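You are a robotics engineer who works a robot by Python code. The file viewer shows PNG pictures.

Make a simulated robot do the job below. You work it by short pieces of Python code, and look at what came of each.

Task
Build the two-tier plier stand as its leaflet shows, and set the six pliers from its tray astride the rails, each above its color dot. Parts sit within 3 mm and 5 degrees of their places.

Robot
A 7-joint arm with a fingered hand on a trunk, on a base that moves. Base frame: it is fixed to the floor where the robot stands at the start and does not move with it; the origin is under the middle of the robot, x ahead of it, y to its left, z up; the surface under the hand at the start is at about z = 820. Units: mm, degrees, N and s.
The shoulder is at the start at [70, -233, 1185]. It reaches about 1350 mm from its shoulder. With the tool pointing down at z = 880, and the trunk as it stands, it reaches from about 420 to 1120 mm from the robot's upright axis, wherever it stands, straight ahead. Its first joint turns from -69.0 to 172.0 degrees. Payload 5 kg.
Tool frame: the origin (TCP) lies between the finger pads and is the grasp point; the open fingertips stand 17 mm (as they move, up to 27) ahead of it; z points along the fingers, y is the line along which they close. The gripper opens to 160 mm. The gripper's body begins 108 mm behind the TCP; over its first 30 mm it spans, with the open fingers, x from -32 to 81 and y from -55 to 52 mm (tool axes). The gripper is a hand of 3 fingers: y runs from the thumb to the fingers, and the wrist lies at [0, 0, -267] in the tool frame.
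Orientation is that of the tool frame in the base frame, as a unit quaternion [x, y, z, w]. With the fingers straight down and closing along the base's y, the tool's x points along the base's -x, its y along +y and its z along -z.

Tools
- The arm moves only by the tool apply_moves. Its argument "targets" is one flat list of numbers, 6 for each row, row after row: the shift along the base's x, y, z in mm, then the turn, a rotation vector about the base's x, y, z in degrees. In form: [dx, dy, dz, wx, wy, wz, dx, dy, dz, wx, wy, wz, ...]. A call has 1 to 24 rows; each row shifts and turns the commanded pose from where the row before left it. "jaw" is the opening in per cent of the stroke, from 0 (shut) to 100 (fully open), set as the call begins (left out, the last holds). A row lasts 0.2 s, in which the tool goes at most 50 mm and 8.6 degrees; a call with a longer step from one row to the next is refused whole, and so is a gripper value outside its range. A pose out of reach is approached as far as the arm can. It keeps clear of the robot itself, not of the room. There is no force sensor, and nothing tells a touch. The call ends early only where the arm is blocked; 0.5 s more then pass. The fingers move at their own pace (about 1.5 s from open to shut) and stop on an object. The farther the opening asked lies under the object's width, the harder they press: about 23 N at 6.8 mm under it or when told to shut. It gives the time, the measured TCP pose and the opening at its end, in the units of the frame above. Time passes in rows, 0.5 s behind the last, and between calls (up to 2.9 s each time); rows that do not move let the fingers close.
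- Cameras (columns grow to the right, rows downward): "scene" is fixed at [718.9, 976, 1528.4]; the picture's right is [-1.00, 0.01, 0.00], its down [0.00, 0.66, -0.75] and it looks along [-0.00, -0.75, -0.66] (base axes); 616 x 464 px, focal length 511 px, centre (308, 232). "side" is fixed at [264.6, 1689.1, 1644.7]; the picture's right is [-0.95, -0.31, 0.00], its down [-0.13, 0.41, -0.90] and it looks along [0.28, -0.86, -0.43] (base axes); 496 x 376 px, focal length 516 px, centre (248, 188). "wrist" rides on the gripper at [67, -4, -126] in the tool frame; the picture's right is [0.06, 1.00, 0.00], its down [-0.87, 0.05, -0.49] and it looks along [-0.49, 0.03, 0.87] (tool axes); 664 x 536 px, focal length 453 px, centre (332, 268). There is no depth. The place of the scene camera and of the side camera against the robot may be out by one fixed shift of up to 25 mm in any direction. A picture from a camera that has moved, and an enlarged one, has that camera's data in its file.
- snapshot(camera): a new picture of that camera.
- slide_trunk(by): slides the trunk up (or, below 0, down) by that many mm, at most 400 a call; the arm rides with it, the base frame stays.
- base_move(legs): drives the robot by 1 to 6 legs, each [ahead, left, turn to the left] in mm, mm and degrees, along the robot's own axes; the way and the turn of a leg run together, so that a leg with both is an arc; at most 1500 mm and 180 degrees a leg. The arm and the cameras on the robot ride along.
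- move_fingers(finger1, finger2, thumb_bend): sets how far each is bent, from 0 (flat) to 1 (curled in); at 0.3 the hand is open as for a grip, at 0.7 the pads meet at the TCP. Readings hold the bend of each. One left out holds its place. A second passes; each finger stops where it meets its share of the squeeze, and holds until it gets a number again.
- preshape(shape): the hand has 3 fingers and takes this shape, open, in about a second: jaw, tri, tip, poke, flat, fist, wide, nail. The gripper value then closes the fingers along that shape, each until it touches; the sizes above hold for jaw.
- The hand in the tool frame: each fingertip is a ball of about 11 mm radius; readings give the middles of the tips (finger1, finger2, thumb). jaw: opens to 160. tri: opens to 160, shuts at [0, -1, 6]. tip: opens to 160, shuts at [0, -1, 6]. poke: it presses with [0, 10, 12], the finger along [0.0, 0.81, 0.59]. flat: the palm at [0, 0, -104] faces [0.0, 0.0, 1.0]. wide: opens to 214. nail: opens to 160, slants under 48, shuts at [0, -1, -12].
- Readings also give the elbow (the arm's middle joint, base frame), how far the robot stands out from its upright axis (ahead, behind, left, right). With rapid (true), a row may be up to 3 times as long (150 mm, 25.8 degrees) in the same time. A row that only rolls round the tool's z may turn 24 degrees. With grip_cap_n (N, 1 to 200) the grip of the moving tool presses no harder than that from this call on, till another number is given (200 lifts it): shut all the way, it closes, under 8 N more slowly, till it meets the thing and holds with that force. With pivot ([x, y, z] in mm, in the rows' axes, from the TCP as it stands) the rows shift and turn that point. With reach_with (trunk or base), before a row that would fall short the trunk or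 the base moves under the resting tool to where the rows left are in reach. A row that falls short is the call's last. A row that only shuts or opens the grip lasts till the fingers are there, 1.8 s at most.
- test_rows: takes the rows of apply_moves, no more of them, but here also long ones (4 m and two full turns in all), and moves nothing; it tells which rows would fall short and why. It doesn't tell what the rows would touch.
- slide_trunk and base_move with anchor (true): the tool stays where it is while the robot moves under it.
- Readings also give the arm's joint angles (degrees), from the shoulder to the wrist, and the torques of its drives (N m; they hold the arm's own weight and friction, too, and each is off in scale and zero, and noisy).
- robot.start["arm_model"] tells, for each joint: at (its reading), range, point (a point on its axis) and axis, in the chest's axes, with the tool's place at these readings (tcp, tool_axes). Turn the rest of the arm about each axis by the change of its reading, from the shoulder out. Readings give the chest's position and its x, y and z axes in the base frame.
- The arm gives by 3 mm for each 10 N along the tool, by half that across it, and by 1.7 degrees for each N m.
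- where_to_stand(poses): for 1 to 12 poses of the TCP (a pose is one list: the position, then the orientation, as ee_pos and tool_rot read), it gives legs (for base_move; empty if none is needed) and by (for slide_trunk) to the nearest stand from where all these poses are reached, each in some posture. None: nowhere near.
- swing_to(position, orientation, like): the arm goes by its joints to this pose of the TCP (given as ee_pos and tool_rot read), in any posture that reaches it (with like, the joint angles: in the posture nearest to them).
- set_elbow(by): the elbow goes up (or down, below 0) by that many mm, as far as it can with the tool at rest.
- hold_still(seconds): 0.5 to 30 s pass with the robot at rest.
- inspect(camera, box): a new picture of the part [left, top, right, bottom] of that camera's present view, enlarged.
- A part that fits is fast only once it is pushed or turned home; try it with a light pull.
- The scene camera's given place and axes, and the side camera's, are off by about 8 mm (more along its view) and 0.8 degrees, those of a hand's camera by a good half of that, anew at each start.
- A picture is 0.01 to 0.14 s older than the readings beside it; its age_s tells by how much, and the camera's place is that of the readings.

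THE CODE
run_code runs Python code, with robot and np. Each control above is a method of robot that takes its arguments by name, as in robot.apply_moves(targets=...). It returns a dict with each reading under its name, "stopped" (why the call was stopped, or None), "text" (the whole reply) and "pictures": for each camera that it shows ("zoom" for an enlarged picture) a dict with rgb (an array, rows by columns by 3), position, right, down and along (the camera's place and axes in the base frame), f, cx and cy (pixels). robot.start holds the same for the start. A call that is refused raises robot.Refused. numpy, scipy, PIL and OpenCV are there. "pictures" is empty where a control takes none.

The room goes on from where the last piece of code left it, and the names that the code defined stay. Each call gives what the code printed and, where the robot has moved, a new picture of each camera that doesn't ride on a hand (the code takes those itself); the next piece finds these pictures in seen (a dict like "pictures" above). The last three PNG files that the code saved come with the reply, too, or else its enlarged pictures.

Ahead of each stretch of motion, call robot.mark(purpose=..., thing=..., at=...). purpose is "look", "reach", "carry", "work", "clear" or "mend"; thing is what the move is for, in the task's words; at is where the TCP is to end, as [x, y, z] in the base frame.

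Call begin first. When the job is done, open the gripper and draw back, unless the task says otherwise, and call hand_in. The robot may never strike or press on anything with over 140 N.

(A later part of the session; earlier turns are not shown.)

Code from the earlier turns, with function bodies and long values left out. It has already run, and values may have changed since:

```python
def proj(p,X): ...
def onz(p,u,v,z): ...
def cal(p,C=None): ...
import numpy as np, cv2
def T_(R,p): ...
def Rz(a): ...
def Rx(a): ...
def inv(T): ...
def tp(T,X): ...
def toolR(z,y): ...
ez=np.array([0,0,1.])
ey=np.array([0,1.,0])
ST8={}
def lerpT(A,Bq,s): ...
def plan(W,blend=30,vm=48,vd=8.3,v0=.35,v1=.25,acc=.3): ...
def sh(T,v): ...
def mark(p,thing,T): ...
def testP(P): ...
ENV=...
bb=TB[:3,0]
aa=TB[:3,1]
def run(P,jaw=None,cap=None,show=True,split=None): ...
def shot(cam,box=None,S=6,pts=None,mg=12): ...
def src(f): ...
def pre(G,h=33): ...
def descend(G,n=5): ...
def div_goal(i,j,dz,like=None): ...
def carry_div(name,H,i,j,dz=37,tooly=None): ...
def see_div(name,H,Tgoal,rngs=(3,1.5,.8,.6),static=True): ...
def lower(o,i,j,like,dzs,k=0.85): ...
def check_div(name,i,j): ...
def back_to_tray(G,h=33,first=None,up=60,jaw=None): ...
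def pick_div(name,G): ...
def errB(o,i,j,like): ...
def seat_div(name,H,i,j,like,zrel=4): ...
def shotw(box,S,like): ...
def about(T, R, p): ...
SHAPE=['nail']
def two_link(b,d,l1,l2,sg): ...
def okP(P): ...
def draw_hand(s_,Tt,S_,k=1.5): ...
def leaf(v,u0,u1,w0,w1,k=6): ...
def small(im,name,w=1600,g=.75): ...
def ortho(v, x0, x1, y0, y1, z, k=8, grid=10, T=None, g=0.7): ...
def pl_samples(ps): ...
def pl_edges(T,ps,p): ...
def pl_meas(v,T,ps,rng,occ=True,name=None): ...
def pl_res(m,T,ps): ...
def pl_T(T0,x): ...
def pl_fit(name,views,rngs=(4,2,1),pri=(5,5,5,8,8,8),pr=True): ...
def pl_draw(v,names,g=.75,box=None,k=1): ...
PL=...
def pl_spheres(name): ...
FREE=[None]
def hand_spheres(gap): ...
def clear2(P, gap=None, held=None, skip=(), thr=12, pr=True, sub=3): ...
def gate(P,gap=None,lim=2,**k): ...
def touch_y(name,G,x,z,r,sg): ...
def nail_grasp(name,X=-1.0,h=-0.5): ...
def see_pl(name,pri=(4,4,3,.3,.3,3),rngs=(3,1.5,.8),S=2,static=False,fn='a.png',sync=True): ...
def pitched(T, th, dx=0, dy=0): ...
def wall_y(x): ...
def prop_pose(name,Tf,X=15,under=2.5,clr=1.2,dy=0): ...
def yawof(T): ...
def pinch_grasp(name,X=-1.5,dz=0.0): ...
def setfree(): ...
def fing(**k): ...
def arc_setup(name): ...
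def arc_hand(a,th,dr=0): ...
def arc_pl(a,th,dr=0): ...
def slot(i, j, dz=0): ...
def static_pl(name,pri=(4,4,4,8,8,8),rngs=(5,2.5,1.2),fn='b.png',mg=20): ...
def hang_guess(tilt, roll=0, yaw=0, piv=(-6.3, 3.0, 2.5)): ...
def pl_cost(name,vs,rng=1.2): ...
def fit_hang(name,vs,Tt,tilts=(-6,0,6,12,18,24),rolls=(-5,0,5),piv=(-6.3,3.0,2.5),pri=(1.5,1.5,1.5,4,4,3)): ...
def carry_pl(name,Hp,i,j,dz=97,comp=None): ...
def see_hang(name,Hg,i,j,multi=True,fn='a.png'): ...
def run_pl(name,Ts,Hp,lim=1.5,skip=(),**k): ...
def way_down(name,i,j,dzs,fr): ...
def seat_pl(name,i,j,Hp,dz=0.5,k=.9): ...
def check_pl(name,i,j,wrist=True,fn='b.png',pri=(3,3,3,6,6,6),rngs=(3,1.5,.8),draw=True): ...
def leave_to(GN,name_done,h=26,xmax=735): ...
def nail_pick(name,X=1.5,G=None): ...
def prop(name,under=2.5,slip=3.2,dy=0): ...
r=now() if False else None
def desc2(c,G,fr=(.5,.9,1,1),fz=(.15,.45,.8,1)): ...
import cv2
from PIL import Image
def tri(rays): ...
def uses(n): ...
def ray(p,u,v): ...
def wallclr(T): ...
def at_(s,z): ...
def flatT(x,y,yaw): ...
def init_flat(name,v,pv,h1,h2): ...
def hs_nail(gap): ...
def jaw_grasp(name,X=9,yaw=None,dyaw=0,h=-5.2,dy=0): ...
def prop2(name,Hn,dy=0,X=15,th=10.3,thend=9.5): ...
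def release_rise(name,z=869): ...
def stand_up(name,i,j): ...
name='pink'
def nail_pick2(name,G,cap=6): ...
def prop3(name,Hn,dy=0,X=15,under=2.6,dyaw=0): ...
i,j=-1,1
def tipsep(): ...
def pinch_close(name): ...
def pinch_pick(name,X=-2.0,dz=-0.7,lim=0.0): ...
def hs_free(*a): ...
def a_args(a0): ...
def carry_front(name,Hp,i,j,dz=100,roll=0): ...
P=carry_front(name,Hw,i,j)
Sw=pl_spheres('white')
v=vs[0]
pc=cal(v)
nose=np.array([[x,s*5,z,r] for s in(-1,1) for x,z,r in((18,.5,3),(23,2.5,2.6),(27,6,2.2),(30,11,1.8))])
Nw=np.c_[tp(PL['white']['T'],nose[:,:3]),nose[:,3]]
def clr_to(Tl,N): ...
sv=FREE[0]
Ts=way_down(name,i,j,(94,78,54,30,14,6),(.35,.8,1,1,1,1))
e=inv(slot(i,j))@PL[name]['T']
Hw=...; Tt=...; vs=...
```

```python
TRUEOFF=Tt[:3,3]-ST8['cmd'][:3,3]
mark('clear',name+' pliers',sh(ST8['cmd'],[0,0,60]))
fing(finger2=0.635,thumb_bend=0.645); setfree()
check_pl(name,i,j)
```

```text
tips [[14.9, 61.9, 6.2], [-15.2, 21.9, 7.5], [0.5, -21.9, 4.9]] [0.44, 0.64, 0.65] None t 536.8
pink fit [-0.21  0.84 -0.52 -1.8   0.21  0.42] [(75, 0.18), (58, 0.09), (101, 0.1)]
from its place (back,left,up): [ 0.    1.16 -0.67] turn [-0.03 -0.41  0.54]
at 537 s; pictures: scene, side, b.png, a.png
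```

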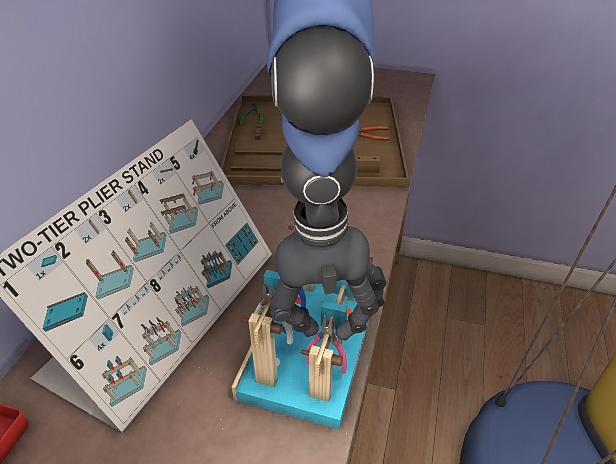

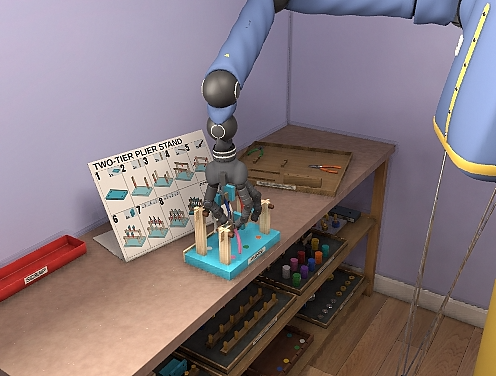

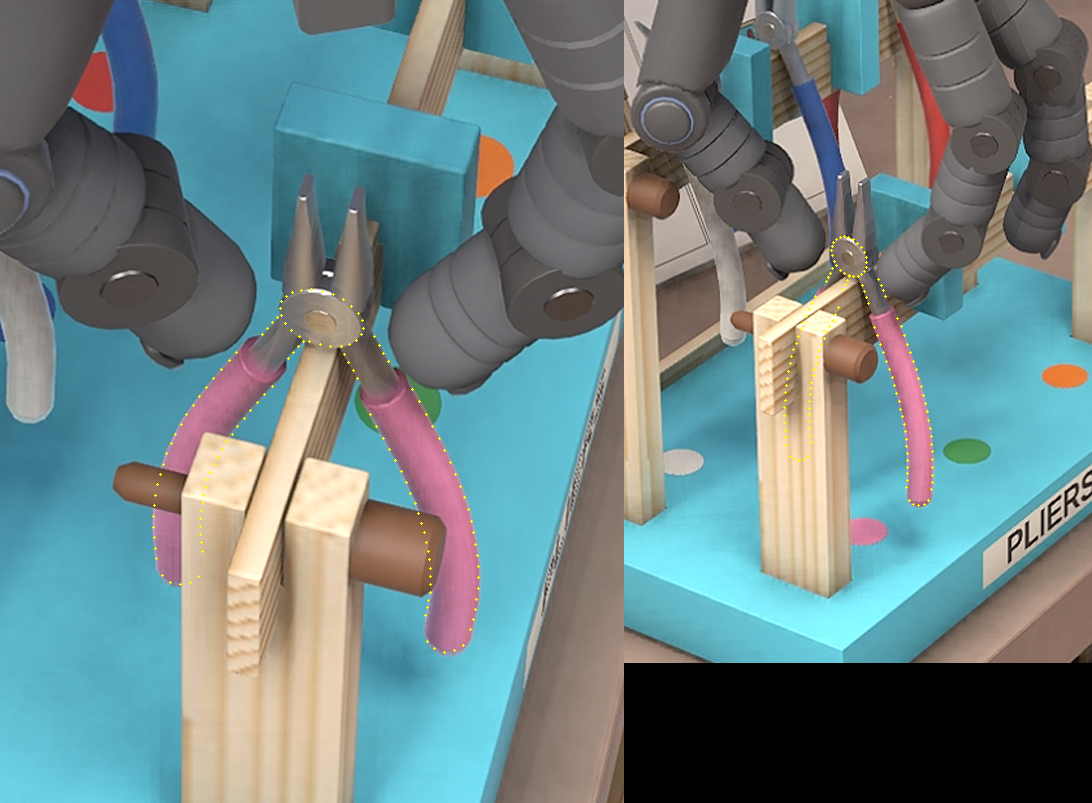

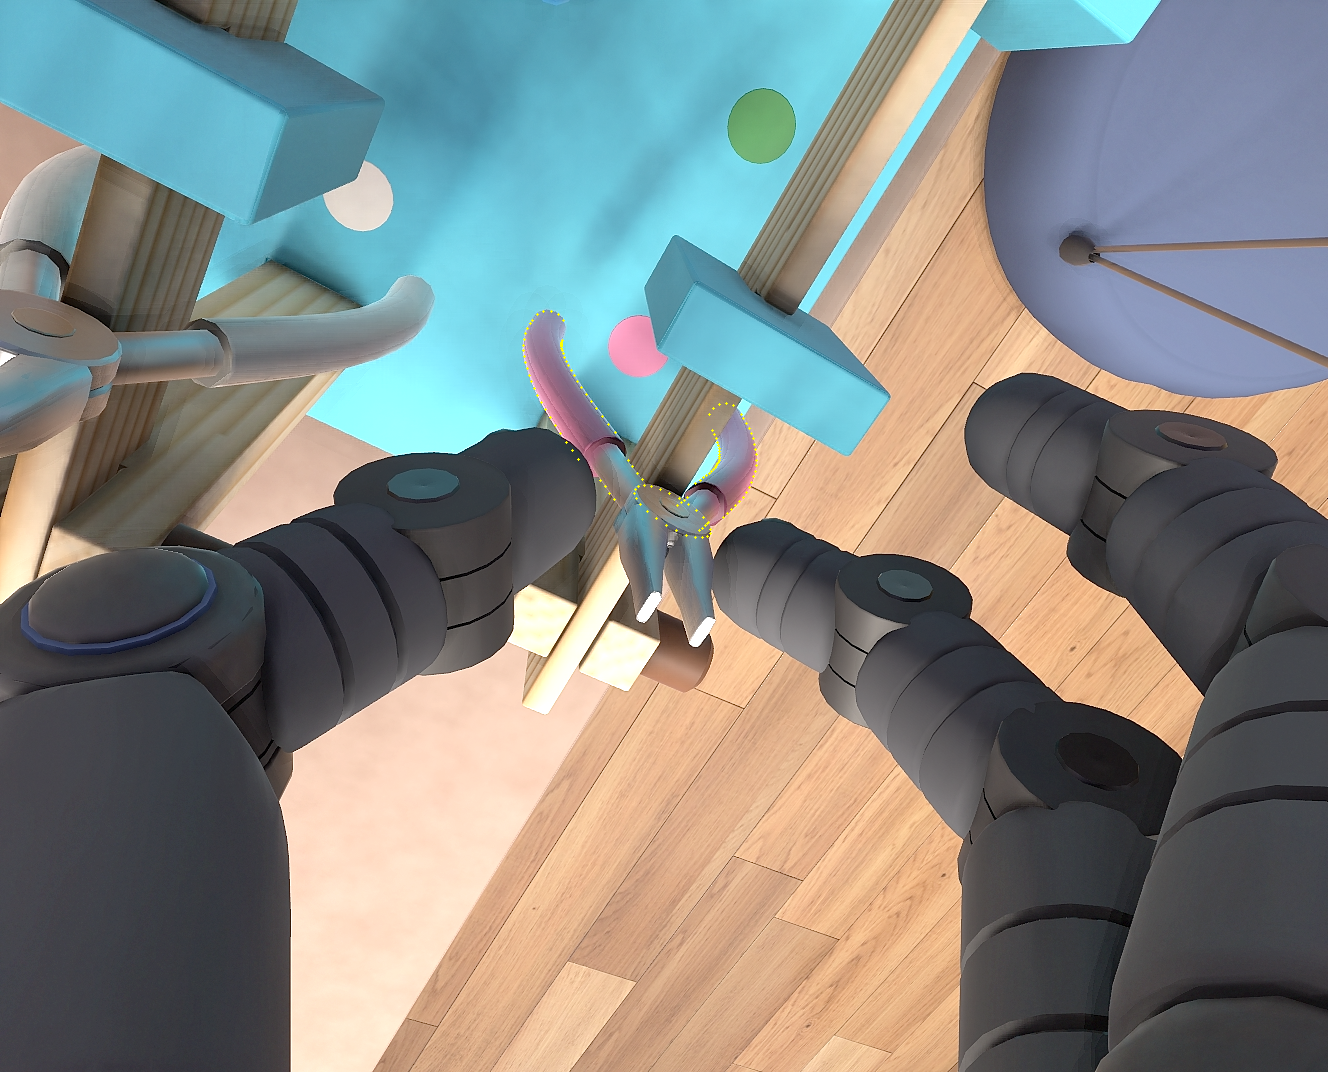

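```python
prev=name; pi_,pj_=i,j; name='green'
Tg=PL[name]['T']; print(Tg.round(2), yawof(Tg))
ENV['rwall']={'kind':None,'T':ENV['tray']['T'],'boxes':[([0.3,-408,0],[6,5,15.3])]}
print([(k,tp(ENV[k]['T'],np.array(b[0],float)).round(0),tp(ENV[k]['T'],np.array(b[1],float)).round(0)) for k in('spacers','spacers2') for b in ENV[k]['boxes']])
def thumb_at(p,yaw,lean=0):
    R=Rz(yaw)@toolR(-ez,-ey)@Rx(lean); t=np.array(ST8['r']['fingertips'][2]); return T_(R,np.array(p)-R@t)
for lean in (0,-8,8):
    G=thumb_at([*tp(Tg,np.array([-3,20.5,0]))[:2],826.5+15.8],-88,lean); print(lean,G[:3,3].round(1),G[:3,2].round(2), clear2([sh(G,[0,0,40]),G],thr=14,pr=False))
print(tp(Tg,np.array([0,20.,0])))
G=thumb_at([*tp(Tg,np.array([-3,20.5,0]))[:2],826.5+15.8],-88,0)
P0,P=leave_to(G,prev,h=42)
okP(P0+P[1:][:17]); 
r=robot.where_to_stand(poses=[[*G[:3,3],*quat(G[:3,:3])]]) if 'quat' in globals() else None
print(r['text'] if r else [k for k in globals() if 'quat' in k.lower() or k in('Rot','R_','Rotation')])
```

```text
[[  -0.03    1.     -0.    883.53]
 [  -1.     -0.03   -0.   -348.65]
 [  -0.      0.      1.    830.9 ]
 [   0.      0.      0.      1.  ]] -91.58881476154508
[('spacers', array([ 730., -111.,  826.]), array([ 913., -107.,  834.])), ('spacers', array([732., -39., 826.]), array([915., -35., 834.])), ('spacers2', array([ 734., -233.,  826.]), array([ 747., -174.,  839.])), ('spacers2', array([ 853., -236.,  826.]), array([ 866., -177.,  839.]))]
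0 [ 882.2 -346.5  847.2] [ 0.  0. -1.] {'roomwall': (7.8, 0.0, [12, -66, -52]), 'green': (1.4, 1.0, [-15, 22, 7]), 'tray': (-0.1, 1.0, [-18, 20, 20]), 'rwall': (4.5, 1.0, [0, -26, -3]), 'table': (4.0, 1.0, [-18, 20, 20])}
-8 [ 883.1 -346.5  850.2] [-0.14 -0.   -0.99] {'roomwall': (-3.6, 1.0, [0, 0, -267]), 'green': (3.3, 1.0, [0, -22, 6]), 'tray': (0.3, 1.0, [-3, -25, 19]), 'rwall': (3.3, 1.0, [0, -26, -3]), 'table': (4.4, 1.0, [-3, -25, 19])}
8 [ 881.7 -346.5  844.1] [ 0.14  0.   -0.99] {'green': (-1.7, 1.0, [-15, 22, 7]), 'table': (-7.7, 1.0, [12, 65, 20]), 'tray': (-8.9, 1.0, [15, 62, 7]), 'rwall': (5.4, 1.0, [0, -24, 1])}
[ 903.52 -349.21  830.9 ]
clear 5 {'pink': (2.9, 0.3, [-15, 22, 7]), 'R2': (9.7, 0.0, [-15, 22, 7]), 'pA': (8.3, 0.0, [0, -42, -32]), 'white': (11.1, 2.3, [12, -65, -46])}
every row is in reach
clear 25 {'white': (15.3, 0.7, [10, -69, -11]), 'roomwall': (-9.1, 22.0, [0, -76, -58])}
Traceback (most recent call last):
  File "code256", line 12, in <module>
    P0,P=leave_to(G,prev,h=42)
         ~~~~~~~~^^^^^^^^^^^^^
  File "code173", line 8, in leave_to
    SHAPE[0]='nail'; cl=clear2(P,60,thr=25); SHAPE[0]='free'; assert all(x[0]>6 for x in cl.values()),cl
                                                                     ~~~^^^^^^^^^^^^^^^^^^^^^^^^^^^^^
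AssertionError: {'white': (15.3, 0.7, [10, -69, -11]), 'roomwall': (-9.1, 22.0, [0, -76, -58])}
at 537 s; pictures: scene, side
```

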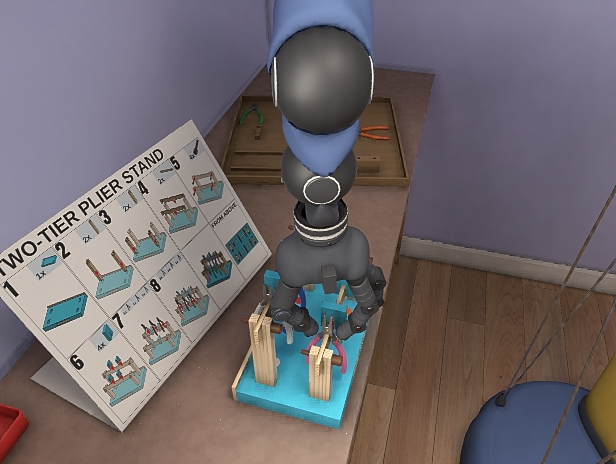

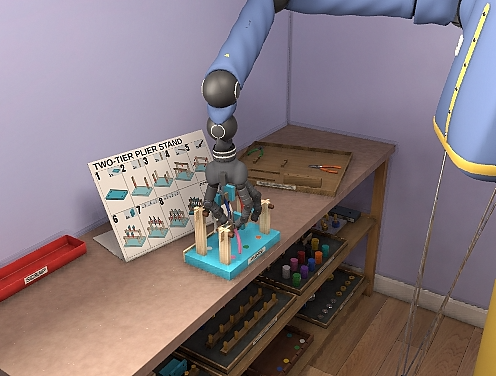

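```python
G=thumb_at([*tp(Tg,np.array([-3,20,0]))[:2],826.5+15.5],-80,-2); print(G.round(2), clear2([sh(G,[0,0,40]),G],thr=14,pr=False))
c=ST8['cmd'].copy(); off=T_(np.eye(3),TRUEOFF)
P0=[c]+[sh(c,[0,0,z]) for z in (4,13,28,48,70)]
gate([off@T for T in P0],lim=2)
U=sh(G,[0,0,42])
A1=lerpT(P0[-1],U,.1); A1[:3,3]=[690,440,1072]
A2=lerpT(P0[-1],U,.45); A2[:3,3]=[705,200,1070]
A3=lerpT(P0[-1],U,.95); A3[:3,3]=[865,-320,945]
P=plan([P0[-1],A1,A2,A3,U],blend=60,v0=.45,v1=.12,acc=.18,vm=47); print(len(P))
gate(P,lim=5,thr=30)
for T in P[::2]+[P[-1]]: print(T[:3,3].round(0), round(yawof(T),1), T[:3,2].round(2))
print(testP([c,sh(c,[0,0,100]),A2,U,G]) if 'testP' in globals() else '')
```

```text
[[   0.17   -0.98   -0.03  882.14]
 [  -0.98   -0.17   -0.01 -349.49]
 [   0.      0.03   -1.    847.66]
 [   0.      0.      0.      1.  ]] {'roomwall': (7.2, 0.0, [12, -66, -52]), 'green': (2.7, 1.0, [0, -22, 6]), 'tray': (0.2, 1.0, [-3, -25, 19]), 'fwall': (7.6, 1.0, [15, 62, 7]), 'rwall': (4.6, 1.0, [0, -26, -3]), 'table': (4.3, 1.0, [-3, -25, 19])}
clear 5 {'pink': (2.9, 0.3, [-15, 22, 7]), 'R2': (9.7, 0.0, [-15, 22, 7]), 'pA': (8.3, 0.0, [0, -42, -32]), 'white': (11.1, 2.3, [12, -65, -46])}
every row is in reach
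26
clear 25 {'pink': (27.3, 0.0, [-12, 20, 20]), 'red': (25.0, 4.3, [3, -25, 19]), 'roomwall': (7.2, 25.0, [12, -66, -52])}
every row is in reach
[ 702.  545. 1040.] -80.2 [-0.04 -0.07 -1.  ]
[ 696.  498. 1054.] -80.2 [-0.04 -0.06 -1.  ]
[ 692.  418. 1070.] -80.2 [-0.04 -0.06 -1.  ]
[ 697.  328. 1071.] -80.2 [-0.04 -0.05 -1.  ]
[ 703.  237. 1070.] -80.1 [-0.04 -0.04 -1.  ]
[ 721.  149. 1058.] -80.1 [-0.04 -0.04 -1.  ]
[ 747.   64. 1037.] -80.1 [-0.04 -0.03 -1.  ]
[ 773.  -21. 1017.] -80.1 [-0.04 -0.03 -1.  ]
[ 799. -105.  997.] -80.1 [-0.04 -0.02 -1.  ]
[ 825. -190.  976.] -80.0 [-0.04 -0.02 -1.  ]
[ 851. -275.  956.] -80.0 [-0.04 -0.01 -1.  ]
[ 871. -330.  924.] -80.0 [-0.03 -0.01 -1.  ]
[ 881. -347.  894.] -80.0 [-0.03 -0.01 -1.  ]
[ 882. -349.  890.] -80.0 [-0.03 -0.01 -1.  ]
every row is in reach
{'stopped': None, 'text': 'every row is in reach\nfingertips at the last pose, as now bent (base frame): [[823.0, -375.0, 845.0], [857.0, -338.0, 842.0], [903.0, -345.0, 843.0]]', 'every row is in reach': '', 'fingertips at the last pose, as now bent (base frame)': [[823.0, -375.0, 845.0], [857.0, -338.0, 842.0], [903.0, -345.0, 843.0]], 'pictures': {}}
at 537 s; pictures: scene, side
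```

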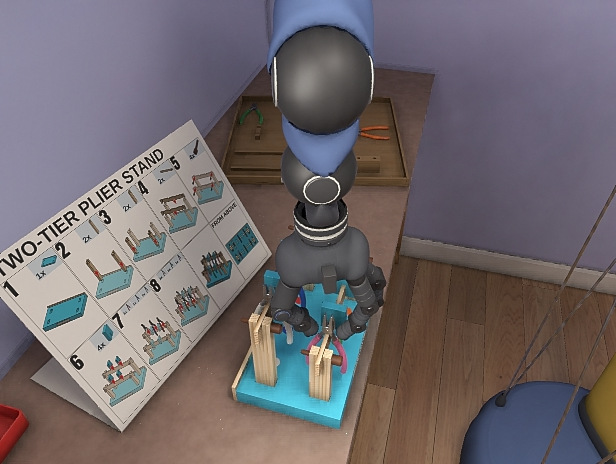

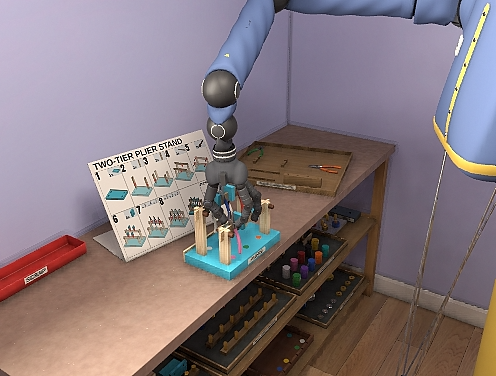

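```python
U=sh(G,[-12,0,44]); A3[:3,3]=[855,-320,945]
P=plan([P0[-1],A1,A2,A3,U],blend=60,v0=.45,v1=.12,acc=.18,vm=47); gate(P,lim=5,thr=30)
run(P0,cap=20)
mark('reach','green pliers',G)
run(P); setfree()
check_pl(prev,pi_,pj_,wrist=False)
o=see_pl(name,pri=(4,4,3,.3,.3,3))
print(ST8['r']['fingertips'])
v=shot('wrist',S=2); pc=cal(v); im=v['rgb'].copy(); Tt_=ENV['tray']['T']
for X in (0.3,6):
    for q in proj(pc,np.array([tp(Tt_,np.array([X,y,15.3])) for y in np.linspace(-408,-200,60)])): cv2.circle(im,(int(q[0]),int(q[1])),1,(255,255,0),-1)
for q in proj(pc,np.array([[x,wall_y(x),841.8] for x in np.linspace(760,925,40)])): cv2.circle(im,(int(q[0]),int(q[1])),1,(255,0,0),-1)
for q in proj(pc,np.array([tp(ENV['roomwall']['T'],np.array([0,y,0.])) for y in np.linspace(-100,150,60)])): cv2.circle(im,(int(q[0]),int(q[1])),1,(0,255,255),-1)
Image.fromarray(im).save('c.png')
```

```text
clear 25 {'pink': (27.3, 0.0, [-12, 20, 20]), 'red': (25.2, 4.3, [3, -25, 19]), 'roomwall': (18.8, 25.0, [12, -66, -52])}
every row is in reach
t 538.4 ee [701.4, 544.9, 1040.3] gap 72.9 q [98, 12, -115, 99, -70, 8, -4] elbow [685, 181, 1573] stop None
  rows 5 off [-0.14 -0.04  0.12] [-0.04  0.19  0.05] tq [53.86, -1.78, 17.44, -2.74, -0.25, 0.55, -0.22]
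t 544.9 ee [869.9, -347.1, 892.6] gap 72.6 q [88, 61, -126, 55, -59, 20, -91] elbow [500, -256, 1460] stop None
  rows 25 off [-0.24  2.39  0.94] [0.08 0.2  0.14] tq [40.69, -1.5, 11.48, -6.82, -0.17, 0.35, -0.34]
pink fit [ 0.18 -0.3   0.07  0.48  0.17  0.28] [(84, 0.1), (62, 0.0)]
from its place (back,left,up): [ 0.2  1.  -0.6] turn [ 0.38 -0.11  0.82]
green fit [ 0.93 -0.79 -0.05  0.03 -0.09  0.15] [(64, 0.09)]
  pivot in tool [  2.7 -16.2  60.1] axes x [0.98 0.2  0.01] z [ 0.    0.04 -1.  ] world [ 884.5 -349.4  830.9]
[[14.9, 61.9, 6.2], [-14.8, 25.0, 6.4], [1.0, -23.7, 5.1]]
at 545 s; pictures: scene, side, b.png, a.png, c.png
```

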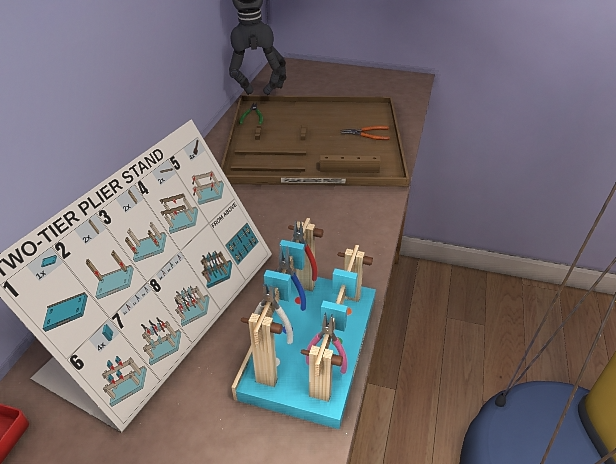

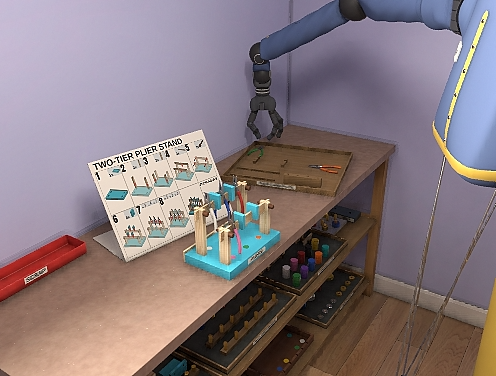

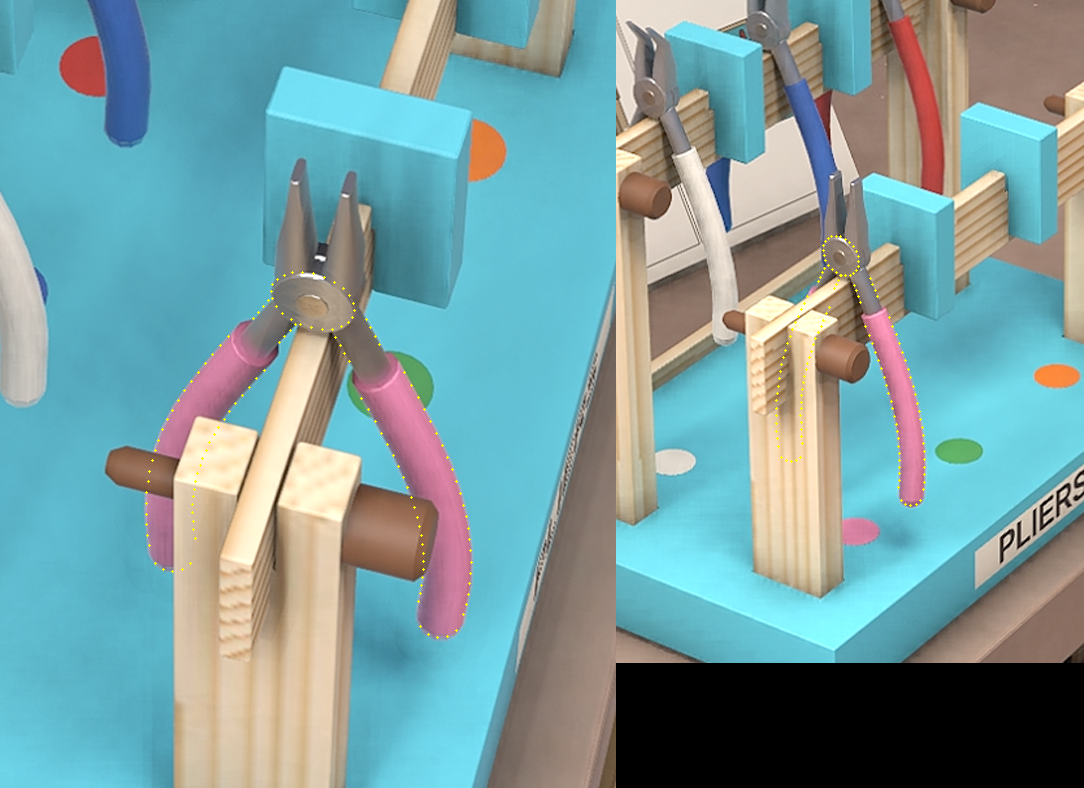

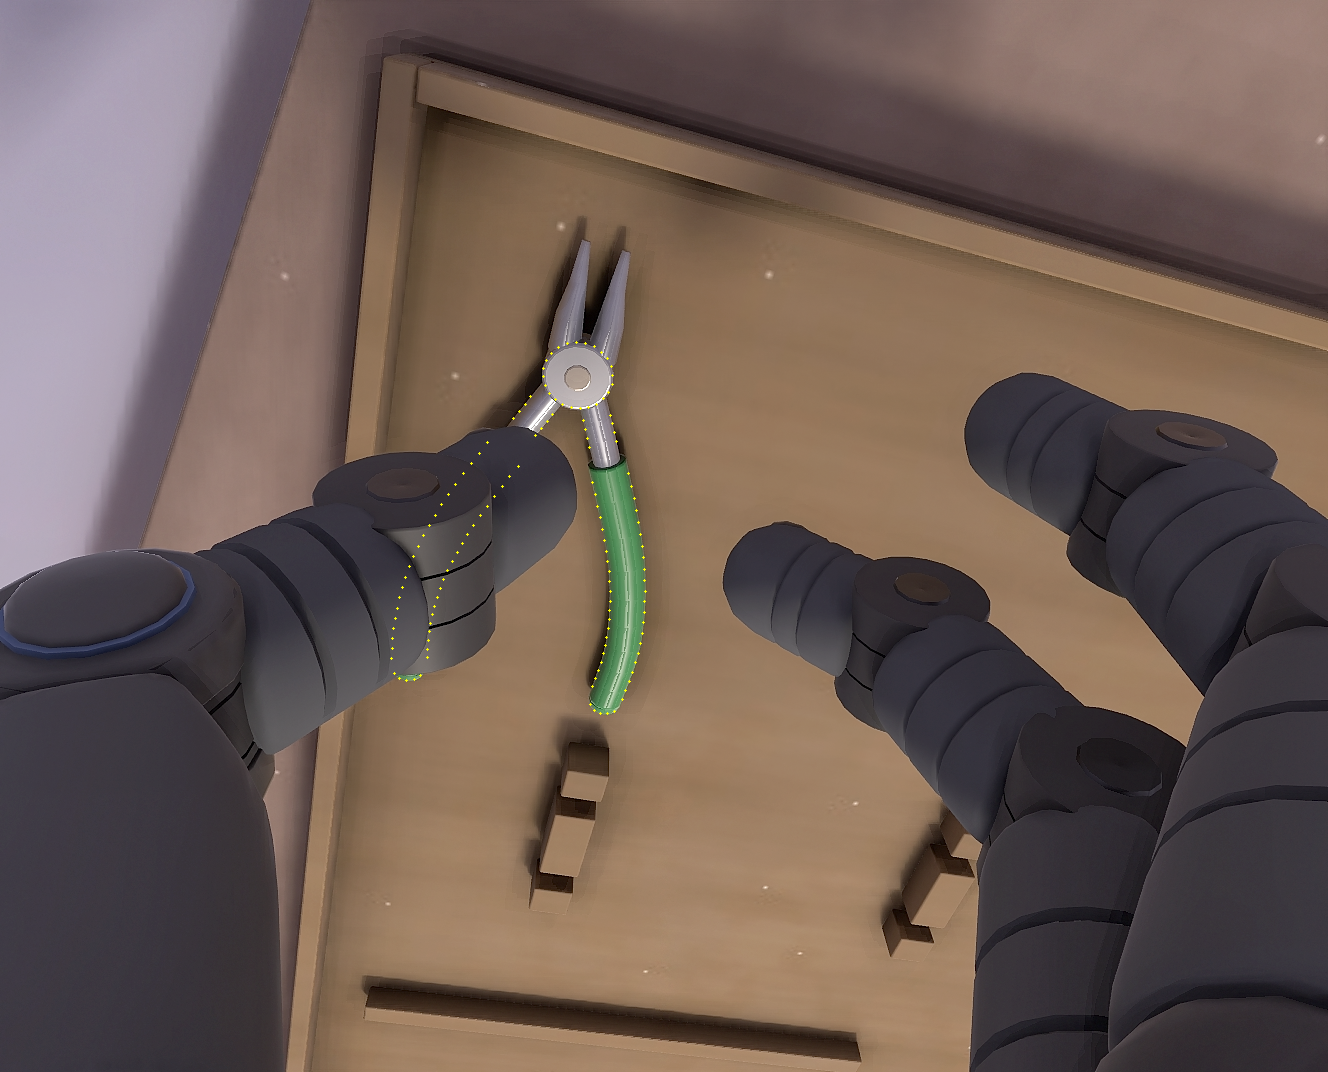

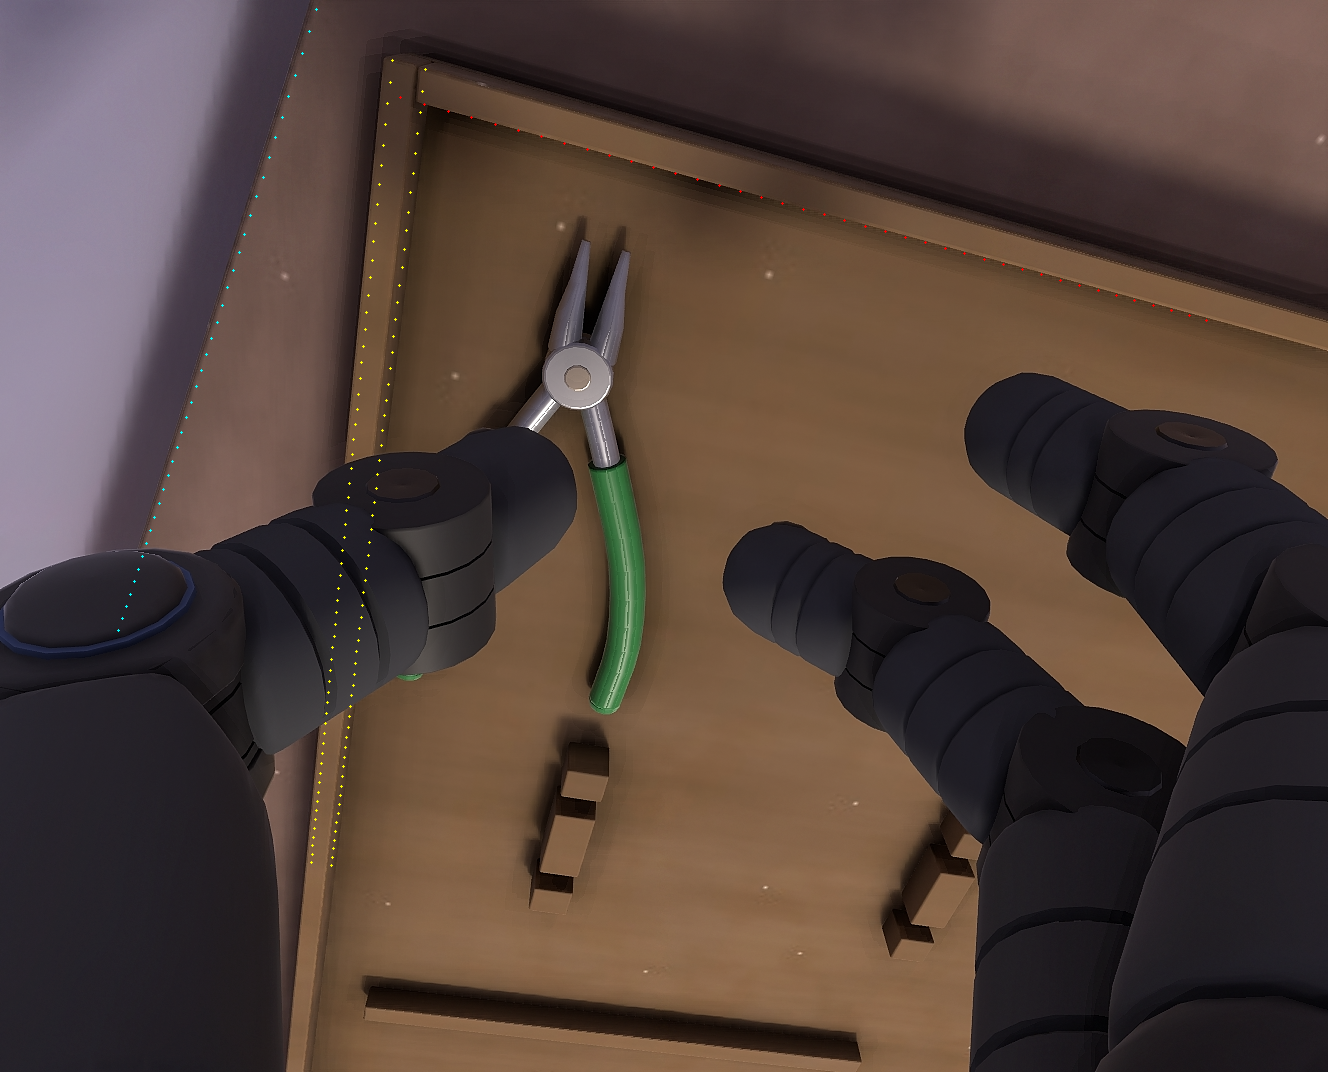

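```python
Tg=PL[name]['T'].copy()
G=thumb_at([*tp(Tg,np.array([-3,20,0]))[:2],826.5+15.7],-80,-2); c=ST8['cmd'].copy()
dv=np.array([-.97,.24,0])
Pd=[c,sh(G,[-8,0,37]),sh(G,[-2,0,25]),sh(G,[0,0,13]),sh(G,[0,0,4]),sh(G,[0,0,.3])]
gate(Pd,lim=0.3,thr=12)
Pp=[sh(G,dv*s) for s in (2,7,14,22,30,35,37)]
Pu=[sh(G,dv*35.5+[0,0,2]),sh(G,dv*34+[0,0,10]),sh(G,dv*34+[0,0,20])]
clear2(Pp+Pu,skip=(name,),thr=12); okP(Pd+Pp+Pu)
mark('work','green pliers',Pp[-1])
run(Pd+Pp+Pu); print(ST8['r']['fingertips'])
v=shot('wrist',S=2); Image.fromarray(v['rgb']).save('a.png')
```

```text
clear 5 {'roomwall': (7.0, 5.0, [12, -67, -52]), 'tray': (0.9, 5.0, [-3, -27, 19]), 'rwall': (4.4, 5.0, [0, -28, -3]), 'green': (3.1, 5.0, [0, -24, 6]), 'fwall': (7.1, 5.0, [15, 62, 7]), 'table': (5.0, 5.0, [-3, -27, 19])}
every row is in reach
clear 9 {'table': (4.7, 0.0, [-3, -27, 19]), 'tray': (0.6, 0.0, [-3, -27, 19]), 'roomwall': (9.0, 0.0, [12, -67, -52]), 'fwall': (7.5, 0.0, [15, 62, 7]), 'rwall': (5.9, 0.0, [0, -28, -3])}
every row is in reach
t 548.4 ee [847.3, -340.7, 869.6] gap 72.7 q [83, 63, -120, 57, -59, 16, -91] elbow [484, -270, 1445] stop None
  rows 15 off [-0.93  1.18  1.48] [-0.08  0.19  0.14] tq [38.42, 1.8, 12.1, -6.34, -0.09, 0.45, -0.39]
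[[14.9, 61.9, 6.2], [-14.8, 25.0, 6.4], [1.0, -23.7, 5.1]]
at 548 s; pictures: scene, side, a.png
```

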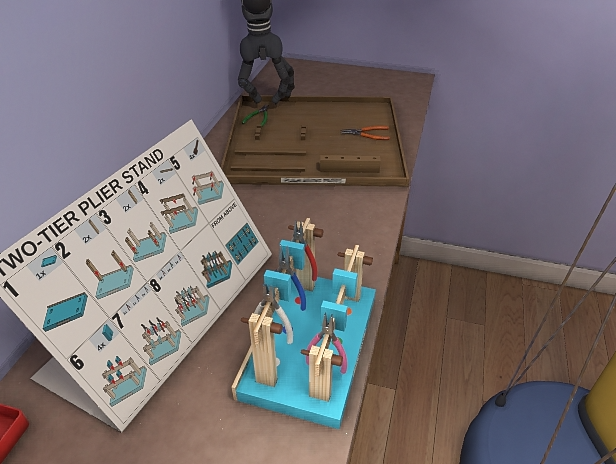

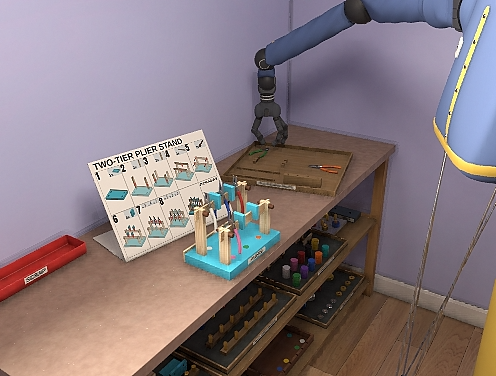

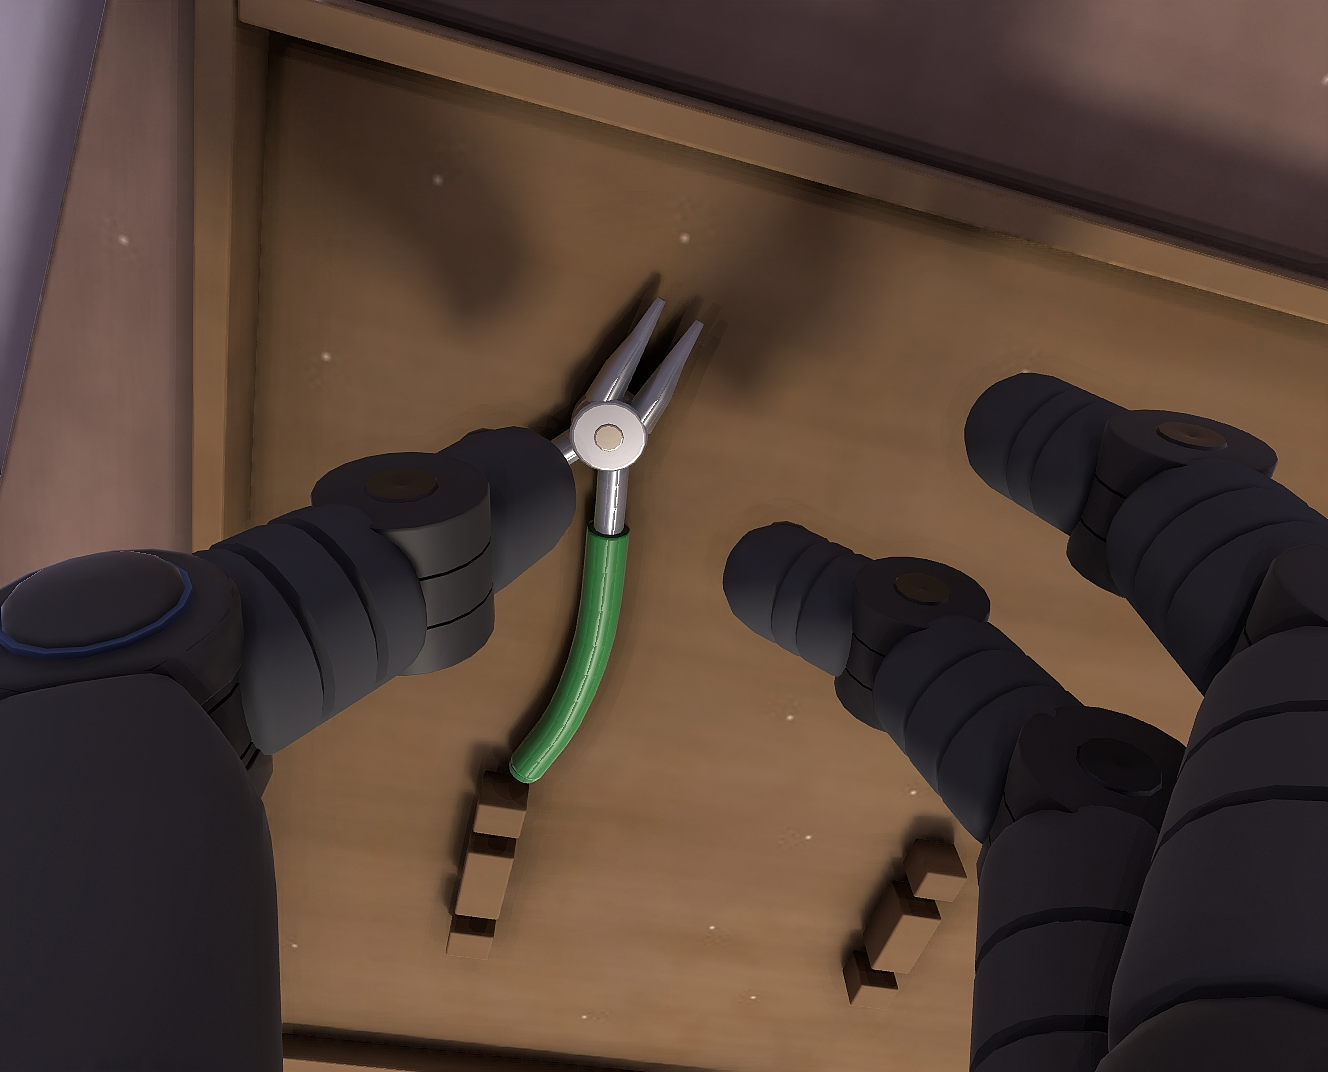

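```python
pc=cal(v); p=onz(pc,608,437,834.65); e=onz(pc,526,770,830.9)
yw=np.degrees(np.arctan2(p[1]-e[1],p[0]-e[0]))-17.1; print(p,yw)
PL[name]['T']=flatT(p[0],p[1],yw)
o=see_pl(name,pri=(3,3,1,.3,.3,3),rngs=(2,1,.8))
Tg=PL[name]['T']; print(Tg[:3,3],yawof(Tg))
GN=jaw_grasp(name,9,dyaw=4.5,h=-2.3)
SHAPE[0]='nail'; clear2([sh(GN,[0,0,30]),GN],22,thr=14); SHAPE[0]='free'
```

```text
[ 855.06 -339.62  834.65] -108.1096603980215
green fit [-0.04 -1.22  0.87  0.07  0.    0.57] [(57, 0.01)]
  pivot in tool [ 0.3 -8.3 35.9] axes x [0.89 0.46 0.02] z [ 0.    0.03 -1.  ] world [ 855.  -340.8  831.8]
[ 855.02 -340.85  831.77] -107.53755723688703
clear 1 {'green': (5.9, 1.0, [18, 15, -1]), 'tray': (3.4, 1.0, [-18, 15, -1]), 'table': (7.5, 1.0, [-18, 15, -1]), 'rwall': (12.8, 1.0, [-10, -54, -14])}
at 548 s; pictures: a.png
```

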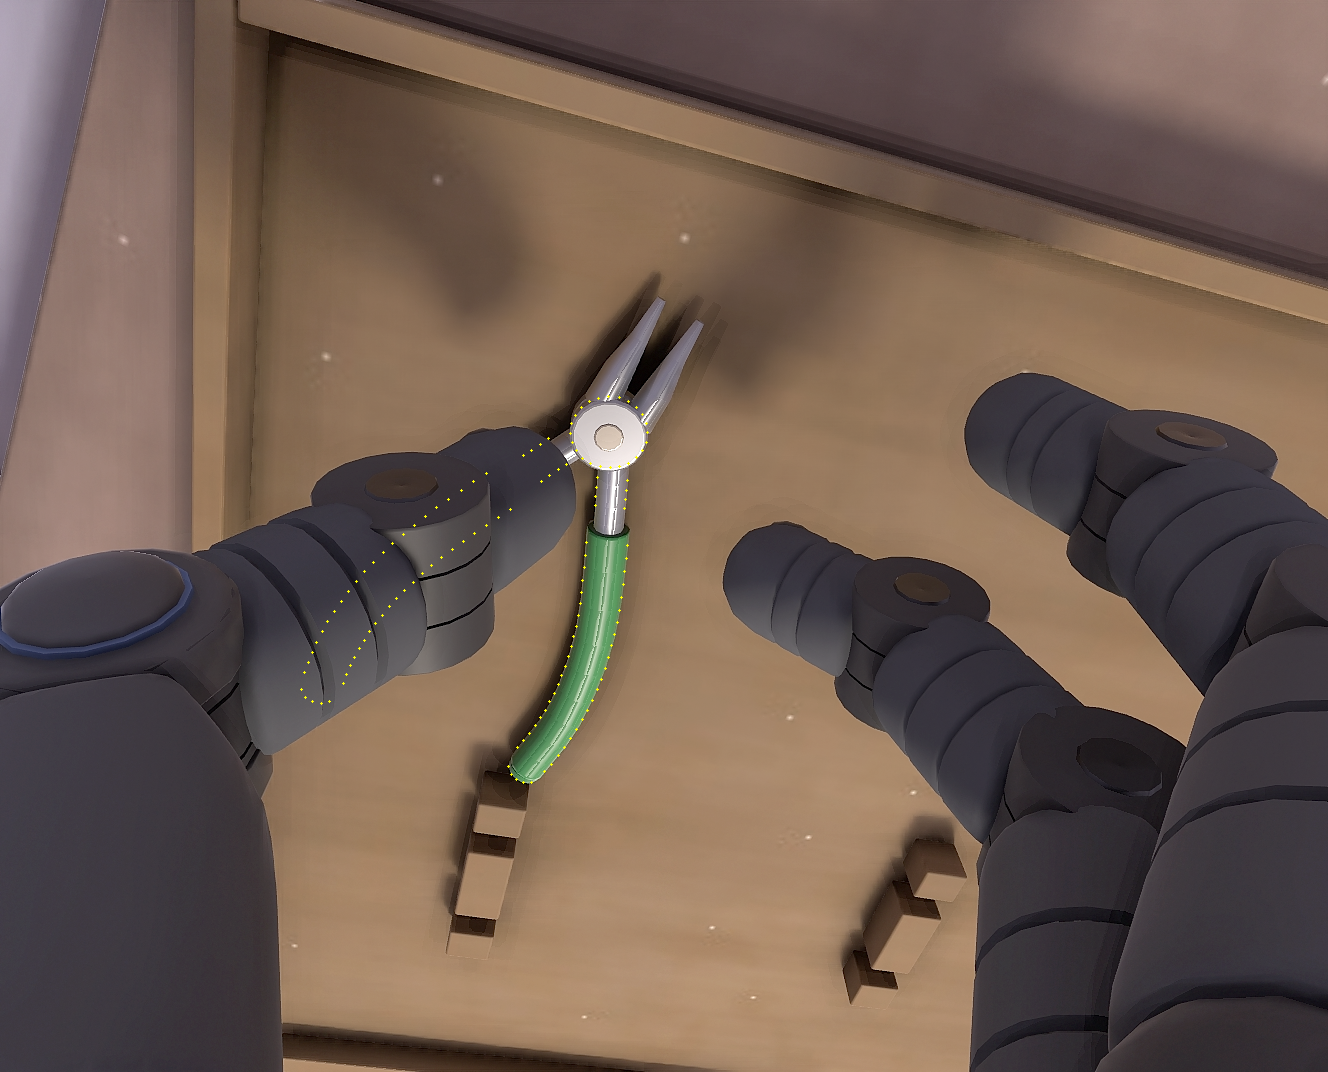

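```python
PL[name]['T'][2,3]=830.9
GN=jaw_grasp(name,8.5,dyaw=4.5,h=-2.3); c=ST8['cmd'].copy(); U=sh(GN,[0,0,29])
P=[c]
for f,z in ((.12,868),(.35,868),(.6,867),(.82,865),(.96,862),(1,859),(1,U[2,3])):
    T=lerpT(c,U,f); T[2,3]=z; P.append(T)
gate(P,lim=1.5)
mark('reach','green pliers',GN)
run(P,jaw=14,cap=20); SHAPE[0]='nail'; print(ST8['r']['fingertips'])
o=see_pl(name,pri=(3,3,3,.3,.3,3),rngs=(2,1,.8))
```

```text
clear 7 {'tray': (10.3, 7.0, [-18, 23, 20])}
every row is in reach
t 550.2 ee [850.9, -347.6, 859.2] gap 21.7 q [79, 64, -114, 56, -58, 13, -70] elbow [475, -273, 1434] stop None
  rows 7 off [-1.56  1.35  1.6 ] [-0.07  0.09 -0.04] tq [36.6, 8.65, 13.32, -6.8, 0.31, 0.58, -0.29]
[[14.7, 19.0, -12.4], [-15.0, 17.9, -12.6], [0.8, -22.1, -15.1]]
green fit [-0.13  0.86 -0.81  0.19  0.05 -0.03] [(95, 0.1)]
  pivot in tool [-9.8 -0.3 27.8] axes x [1.   0.08 0.  ] z [ 0. -0. -1.] world [ 854.9 -340.   830.1]
at 550 s; pictures: scene, side, a.png
```

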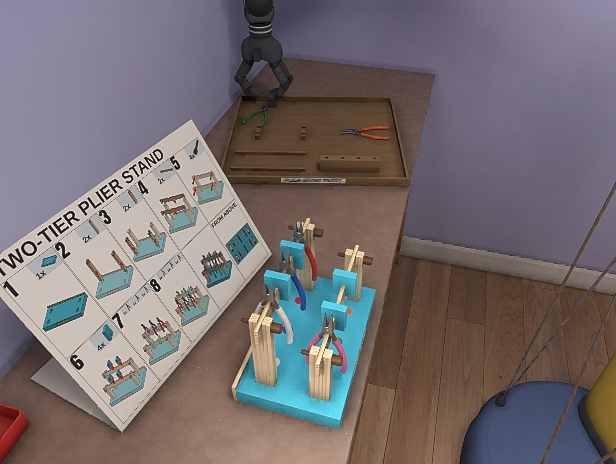

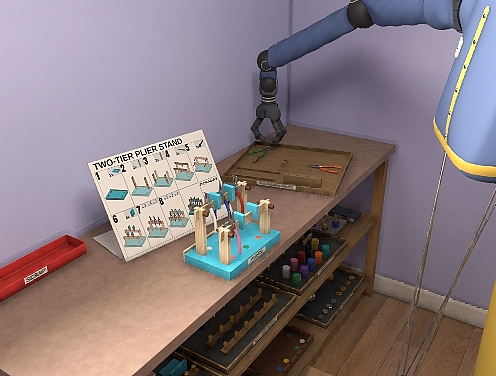

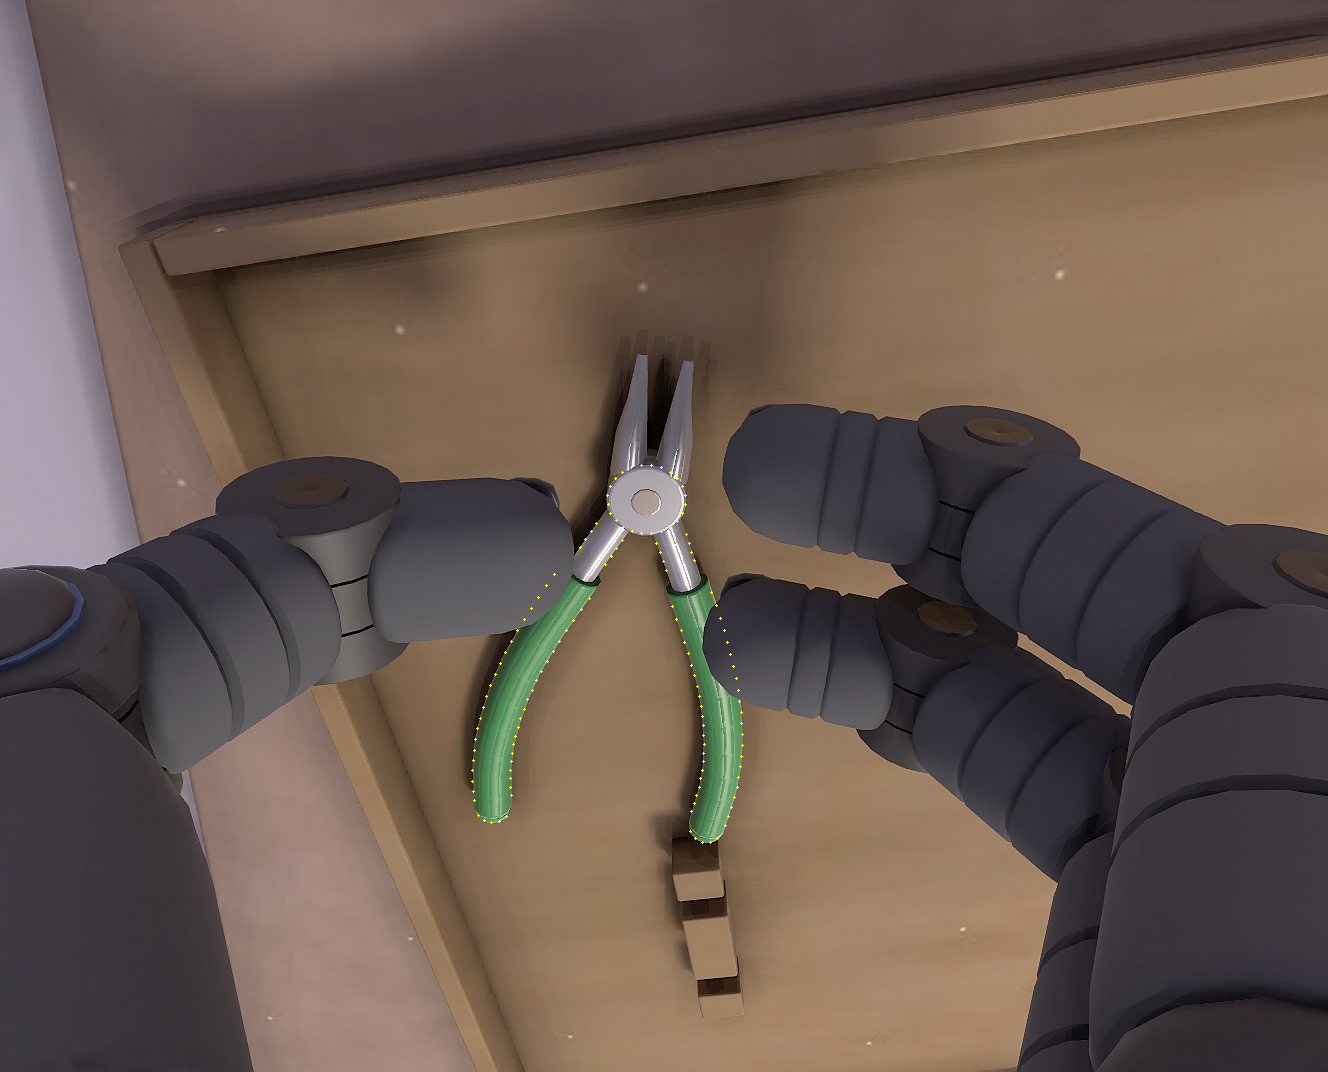

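```python
def prop4(name,xend,yaw=-91.4,X=15,under=2.6,steps=((1,0),(2.8,0),(6.3,.02),(1.1,.12),(1.5,.33),(1.5,.58),(1.4,.82),(.8,.97),(0,1)),go=True):
    T0=PL[name]['T']; y0=yawof(T0); Tf=flatT(T0[0,3],T0[1,3],y0)
    c=ST8['cmd'].copy(); Hp=inv(sh(c,[0,0,830.9-T0[2,3]]))@Tf
    te=8.4+(under-2.6)*.57; pe=np.array([xend,wall_y(xend)+X-1.0])
    PP=[c]; TT=[]
    for k,(a,b) in enumerate(steps):
        a=a if k<3 else te+a
        p=Tf[:2,3]*(1-b)+pe*b; T=pitched(flatT(p[0],p[1],y0+(yaw-y0)*b),a,0,0); TT.append(T); PP.append(T@inv(Hp))
    gate(PP,9,lim=0.5,held=(name,Hp),skip=(name,'tray','table'),sub=4) if False else gate(PP,9,lim=0.5,skip=(name,),sub=4)
    if not go: return PP,TT
    mark('carry',name+' pliers',PP[-1]); run(PP); print(ST8['r']['fingertips'])
    PL[name]['T']=PP[-1]@sh(Hp,[0,0,.6])
    Hn,_=see_pl(name,sync=False,pri=(4,4,4,5,5,3),rngs=(3,2,1))
    T=PL[name]['T']; d=T[1,3]-wall_y(T[0,3]); print('  pivot to wall',d.round(1), ST8['r']['finger_gap']); return ST8['r']['finger_gap']>5.5 and abs(d-X)<4
Hn=nail_pick2(name,jaw_grasp(name,8.5,dyaw=4.5,h=-2.1))
print(Hn[:3,3].round(2),ST8['r']['finger_gap'])
if 6.3<ST8['r']['finger_gap']<11 and -2.8<Hn[2,3]<-0.9 and -11.5<Hn[0,3]<-7:
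    okp=prop4(name,848,under=2.6); print(okp)
```

```text
clear 5 {'green': (5.8, 4.7, [-18, 15, -1]), 'tray': (1.9, 5.0, [-18, 15, -1]), 'table': (6.0, 5.0, [-18, 15, -1])}
every row is in reach
t 551.5 ee [853.1, -347.3, 828.9] gap 21.6 q [76, 63, -114, 54, -56, 14, -70] elbow [484, -263, 1418] stop None
  rows 5 off [0.78 0.79 0.91] [-0.07  0.09  0.15] tq [38.7, 10.1, 11.78, -6.43, 0.15, 0.26, -0.34]
green fit [-0.6   0.08 -1.01  0.14 -0.01 -0.09] [(112, 0.09)]
  pivot in tool [-8.3  0.1 -1. ] axes x [1.   0.08 0.01] z [ 0.01 -0.   -1.  ] world [ 854.3 -339.9  829.1]
dz -0.92
t 553.0 ee [851.0, -346.8, 828.3] gap 7.8 q [76, 63, -114, 54, -56, 14, -70] elbow [481, -264, 1414] stop None
  rows 4 off [-1.53  1.25  1.11] [-0.01  0.12  0.12] tq [36.74, 8.1, 12.36, -5.9, 0.12, 0.36, -0.25]
[[14.1, 12.6, -12.0], [-15.1, 13.6, -12.0], [0.0, -16.8, -12.7]]
green fit [-3.   -1.15 -2.16  1.87 -3.27 -4.67] [(82, 0.14)]
  pivot in tool [-6.4  2.7  0.3] axes x [0.99 0.16 0.06] z [ 0.05  0.05 -1.  ] world [ 851.3 -341.1  826.9]
[-6.42  2.71  0.26] 7.8
at 553 s; pictures: scene, side, a.png, c.png
```

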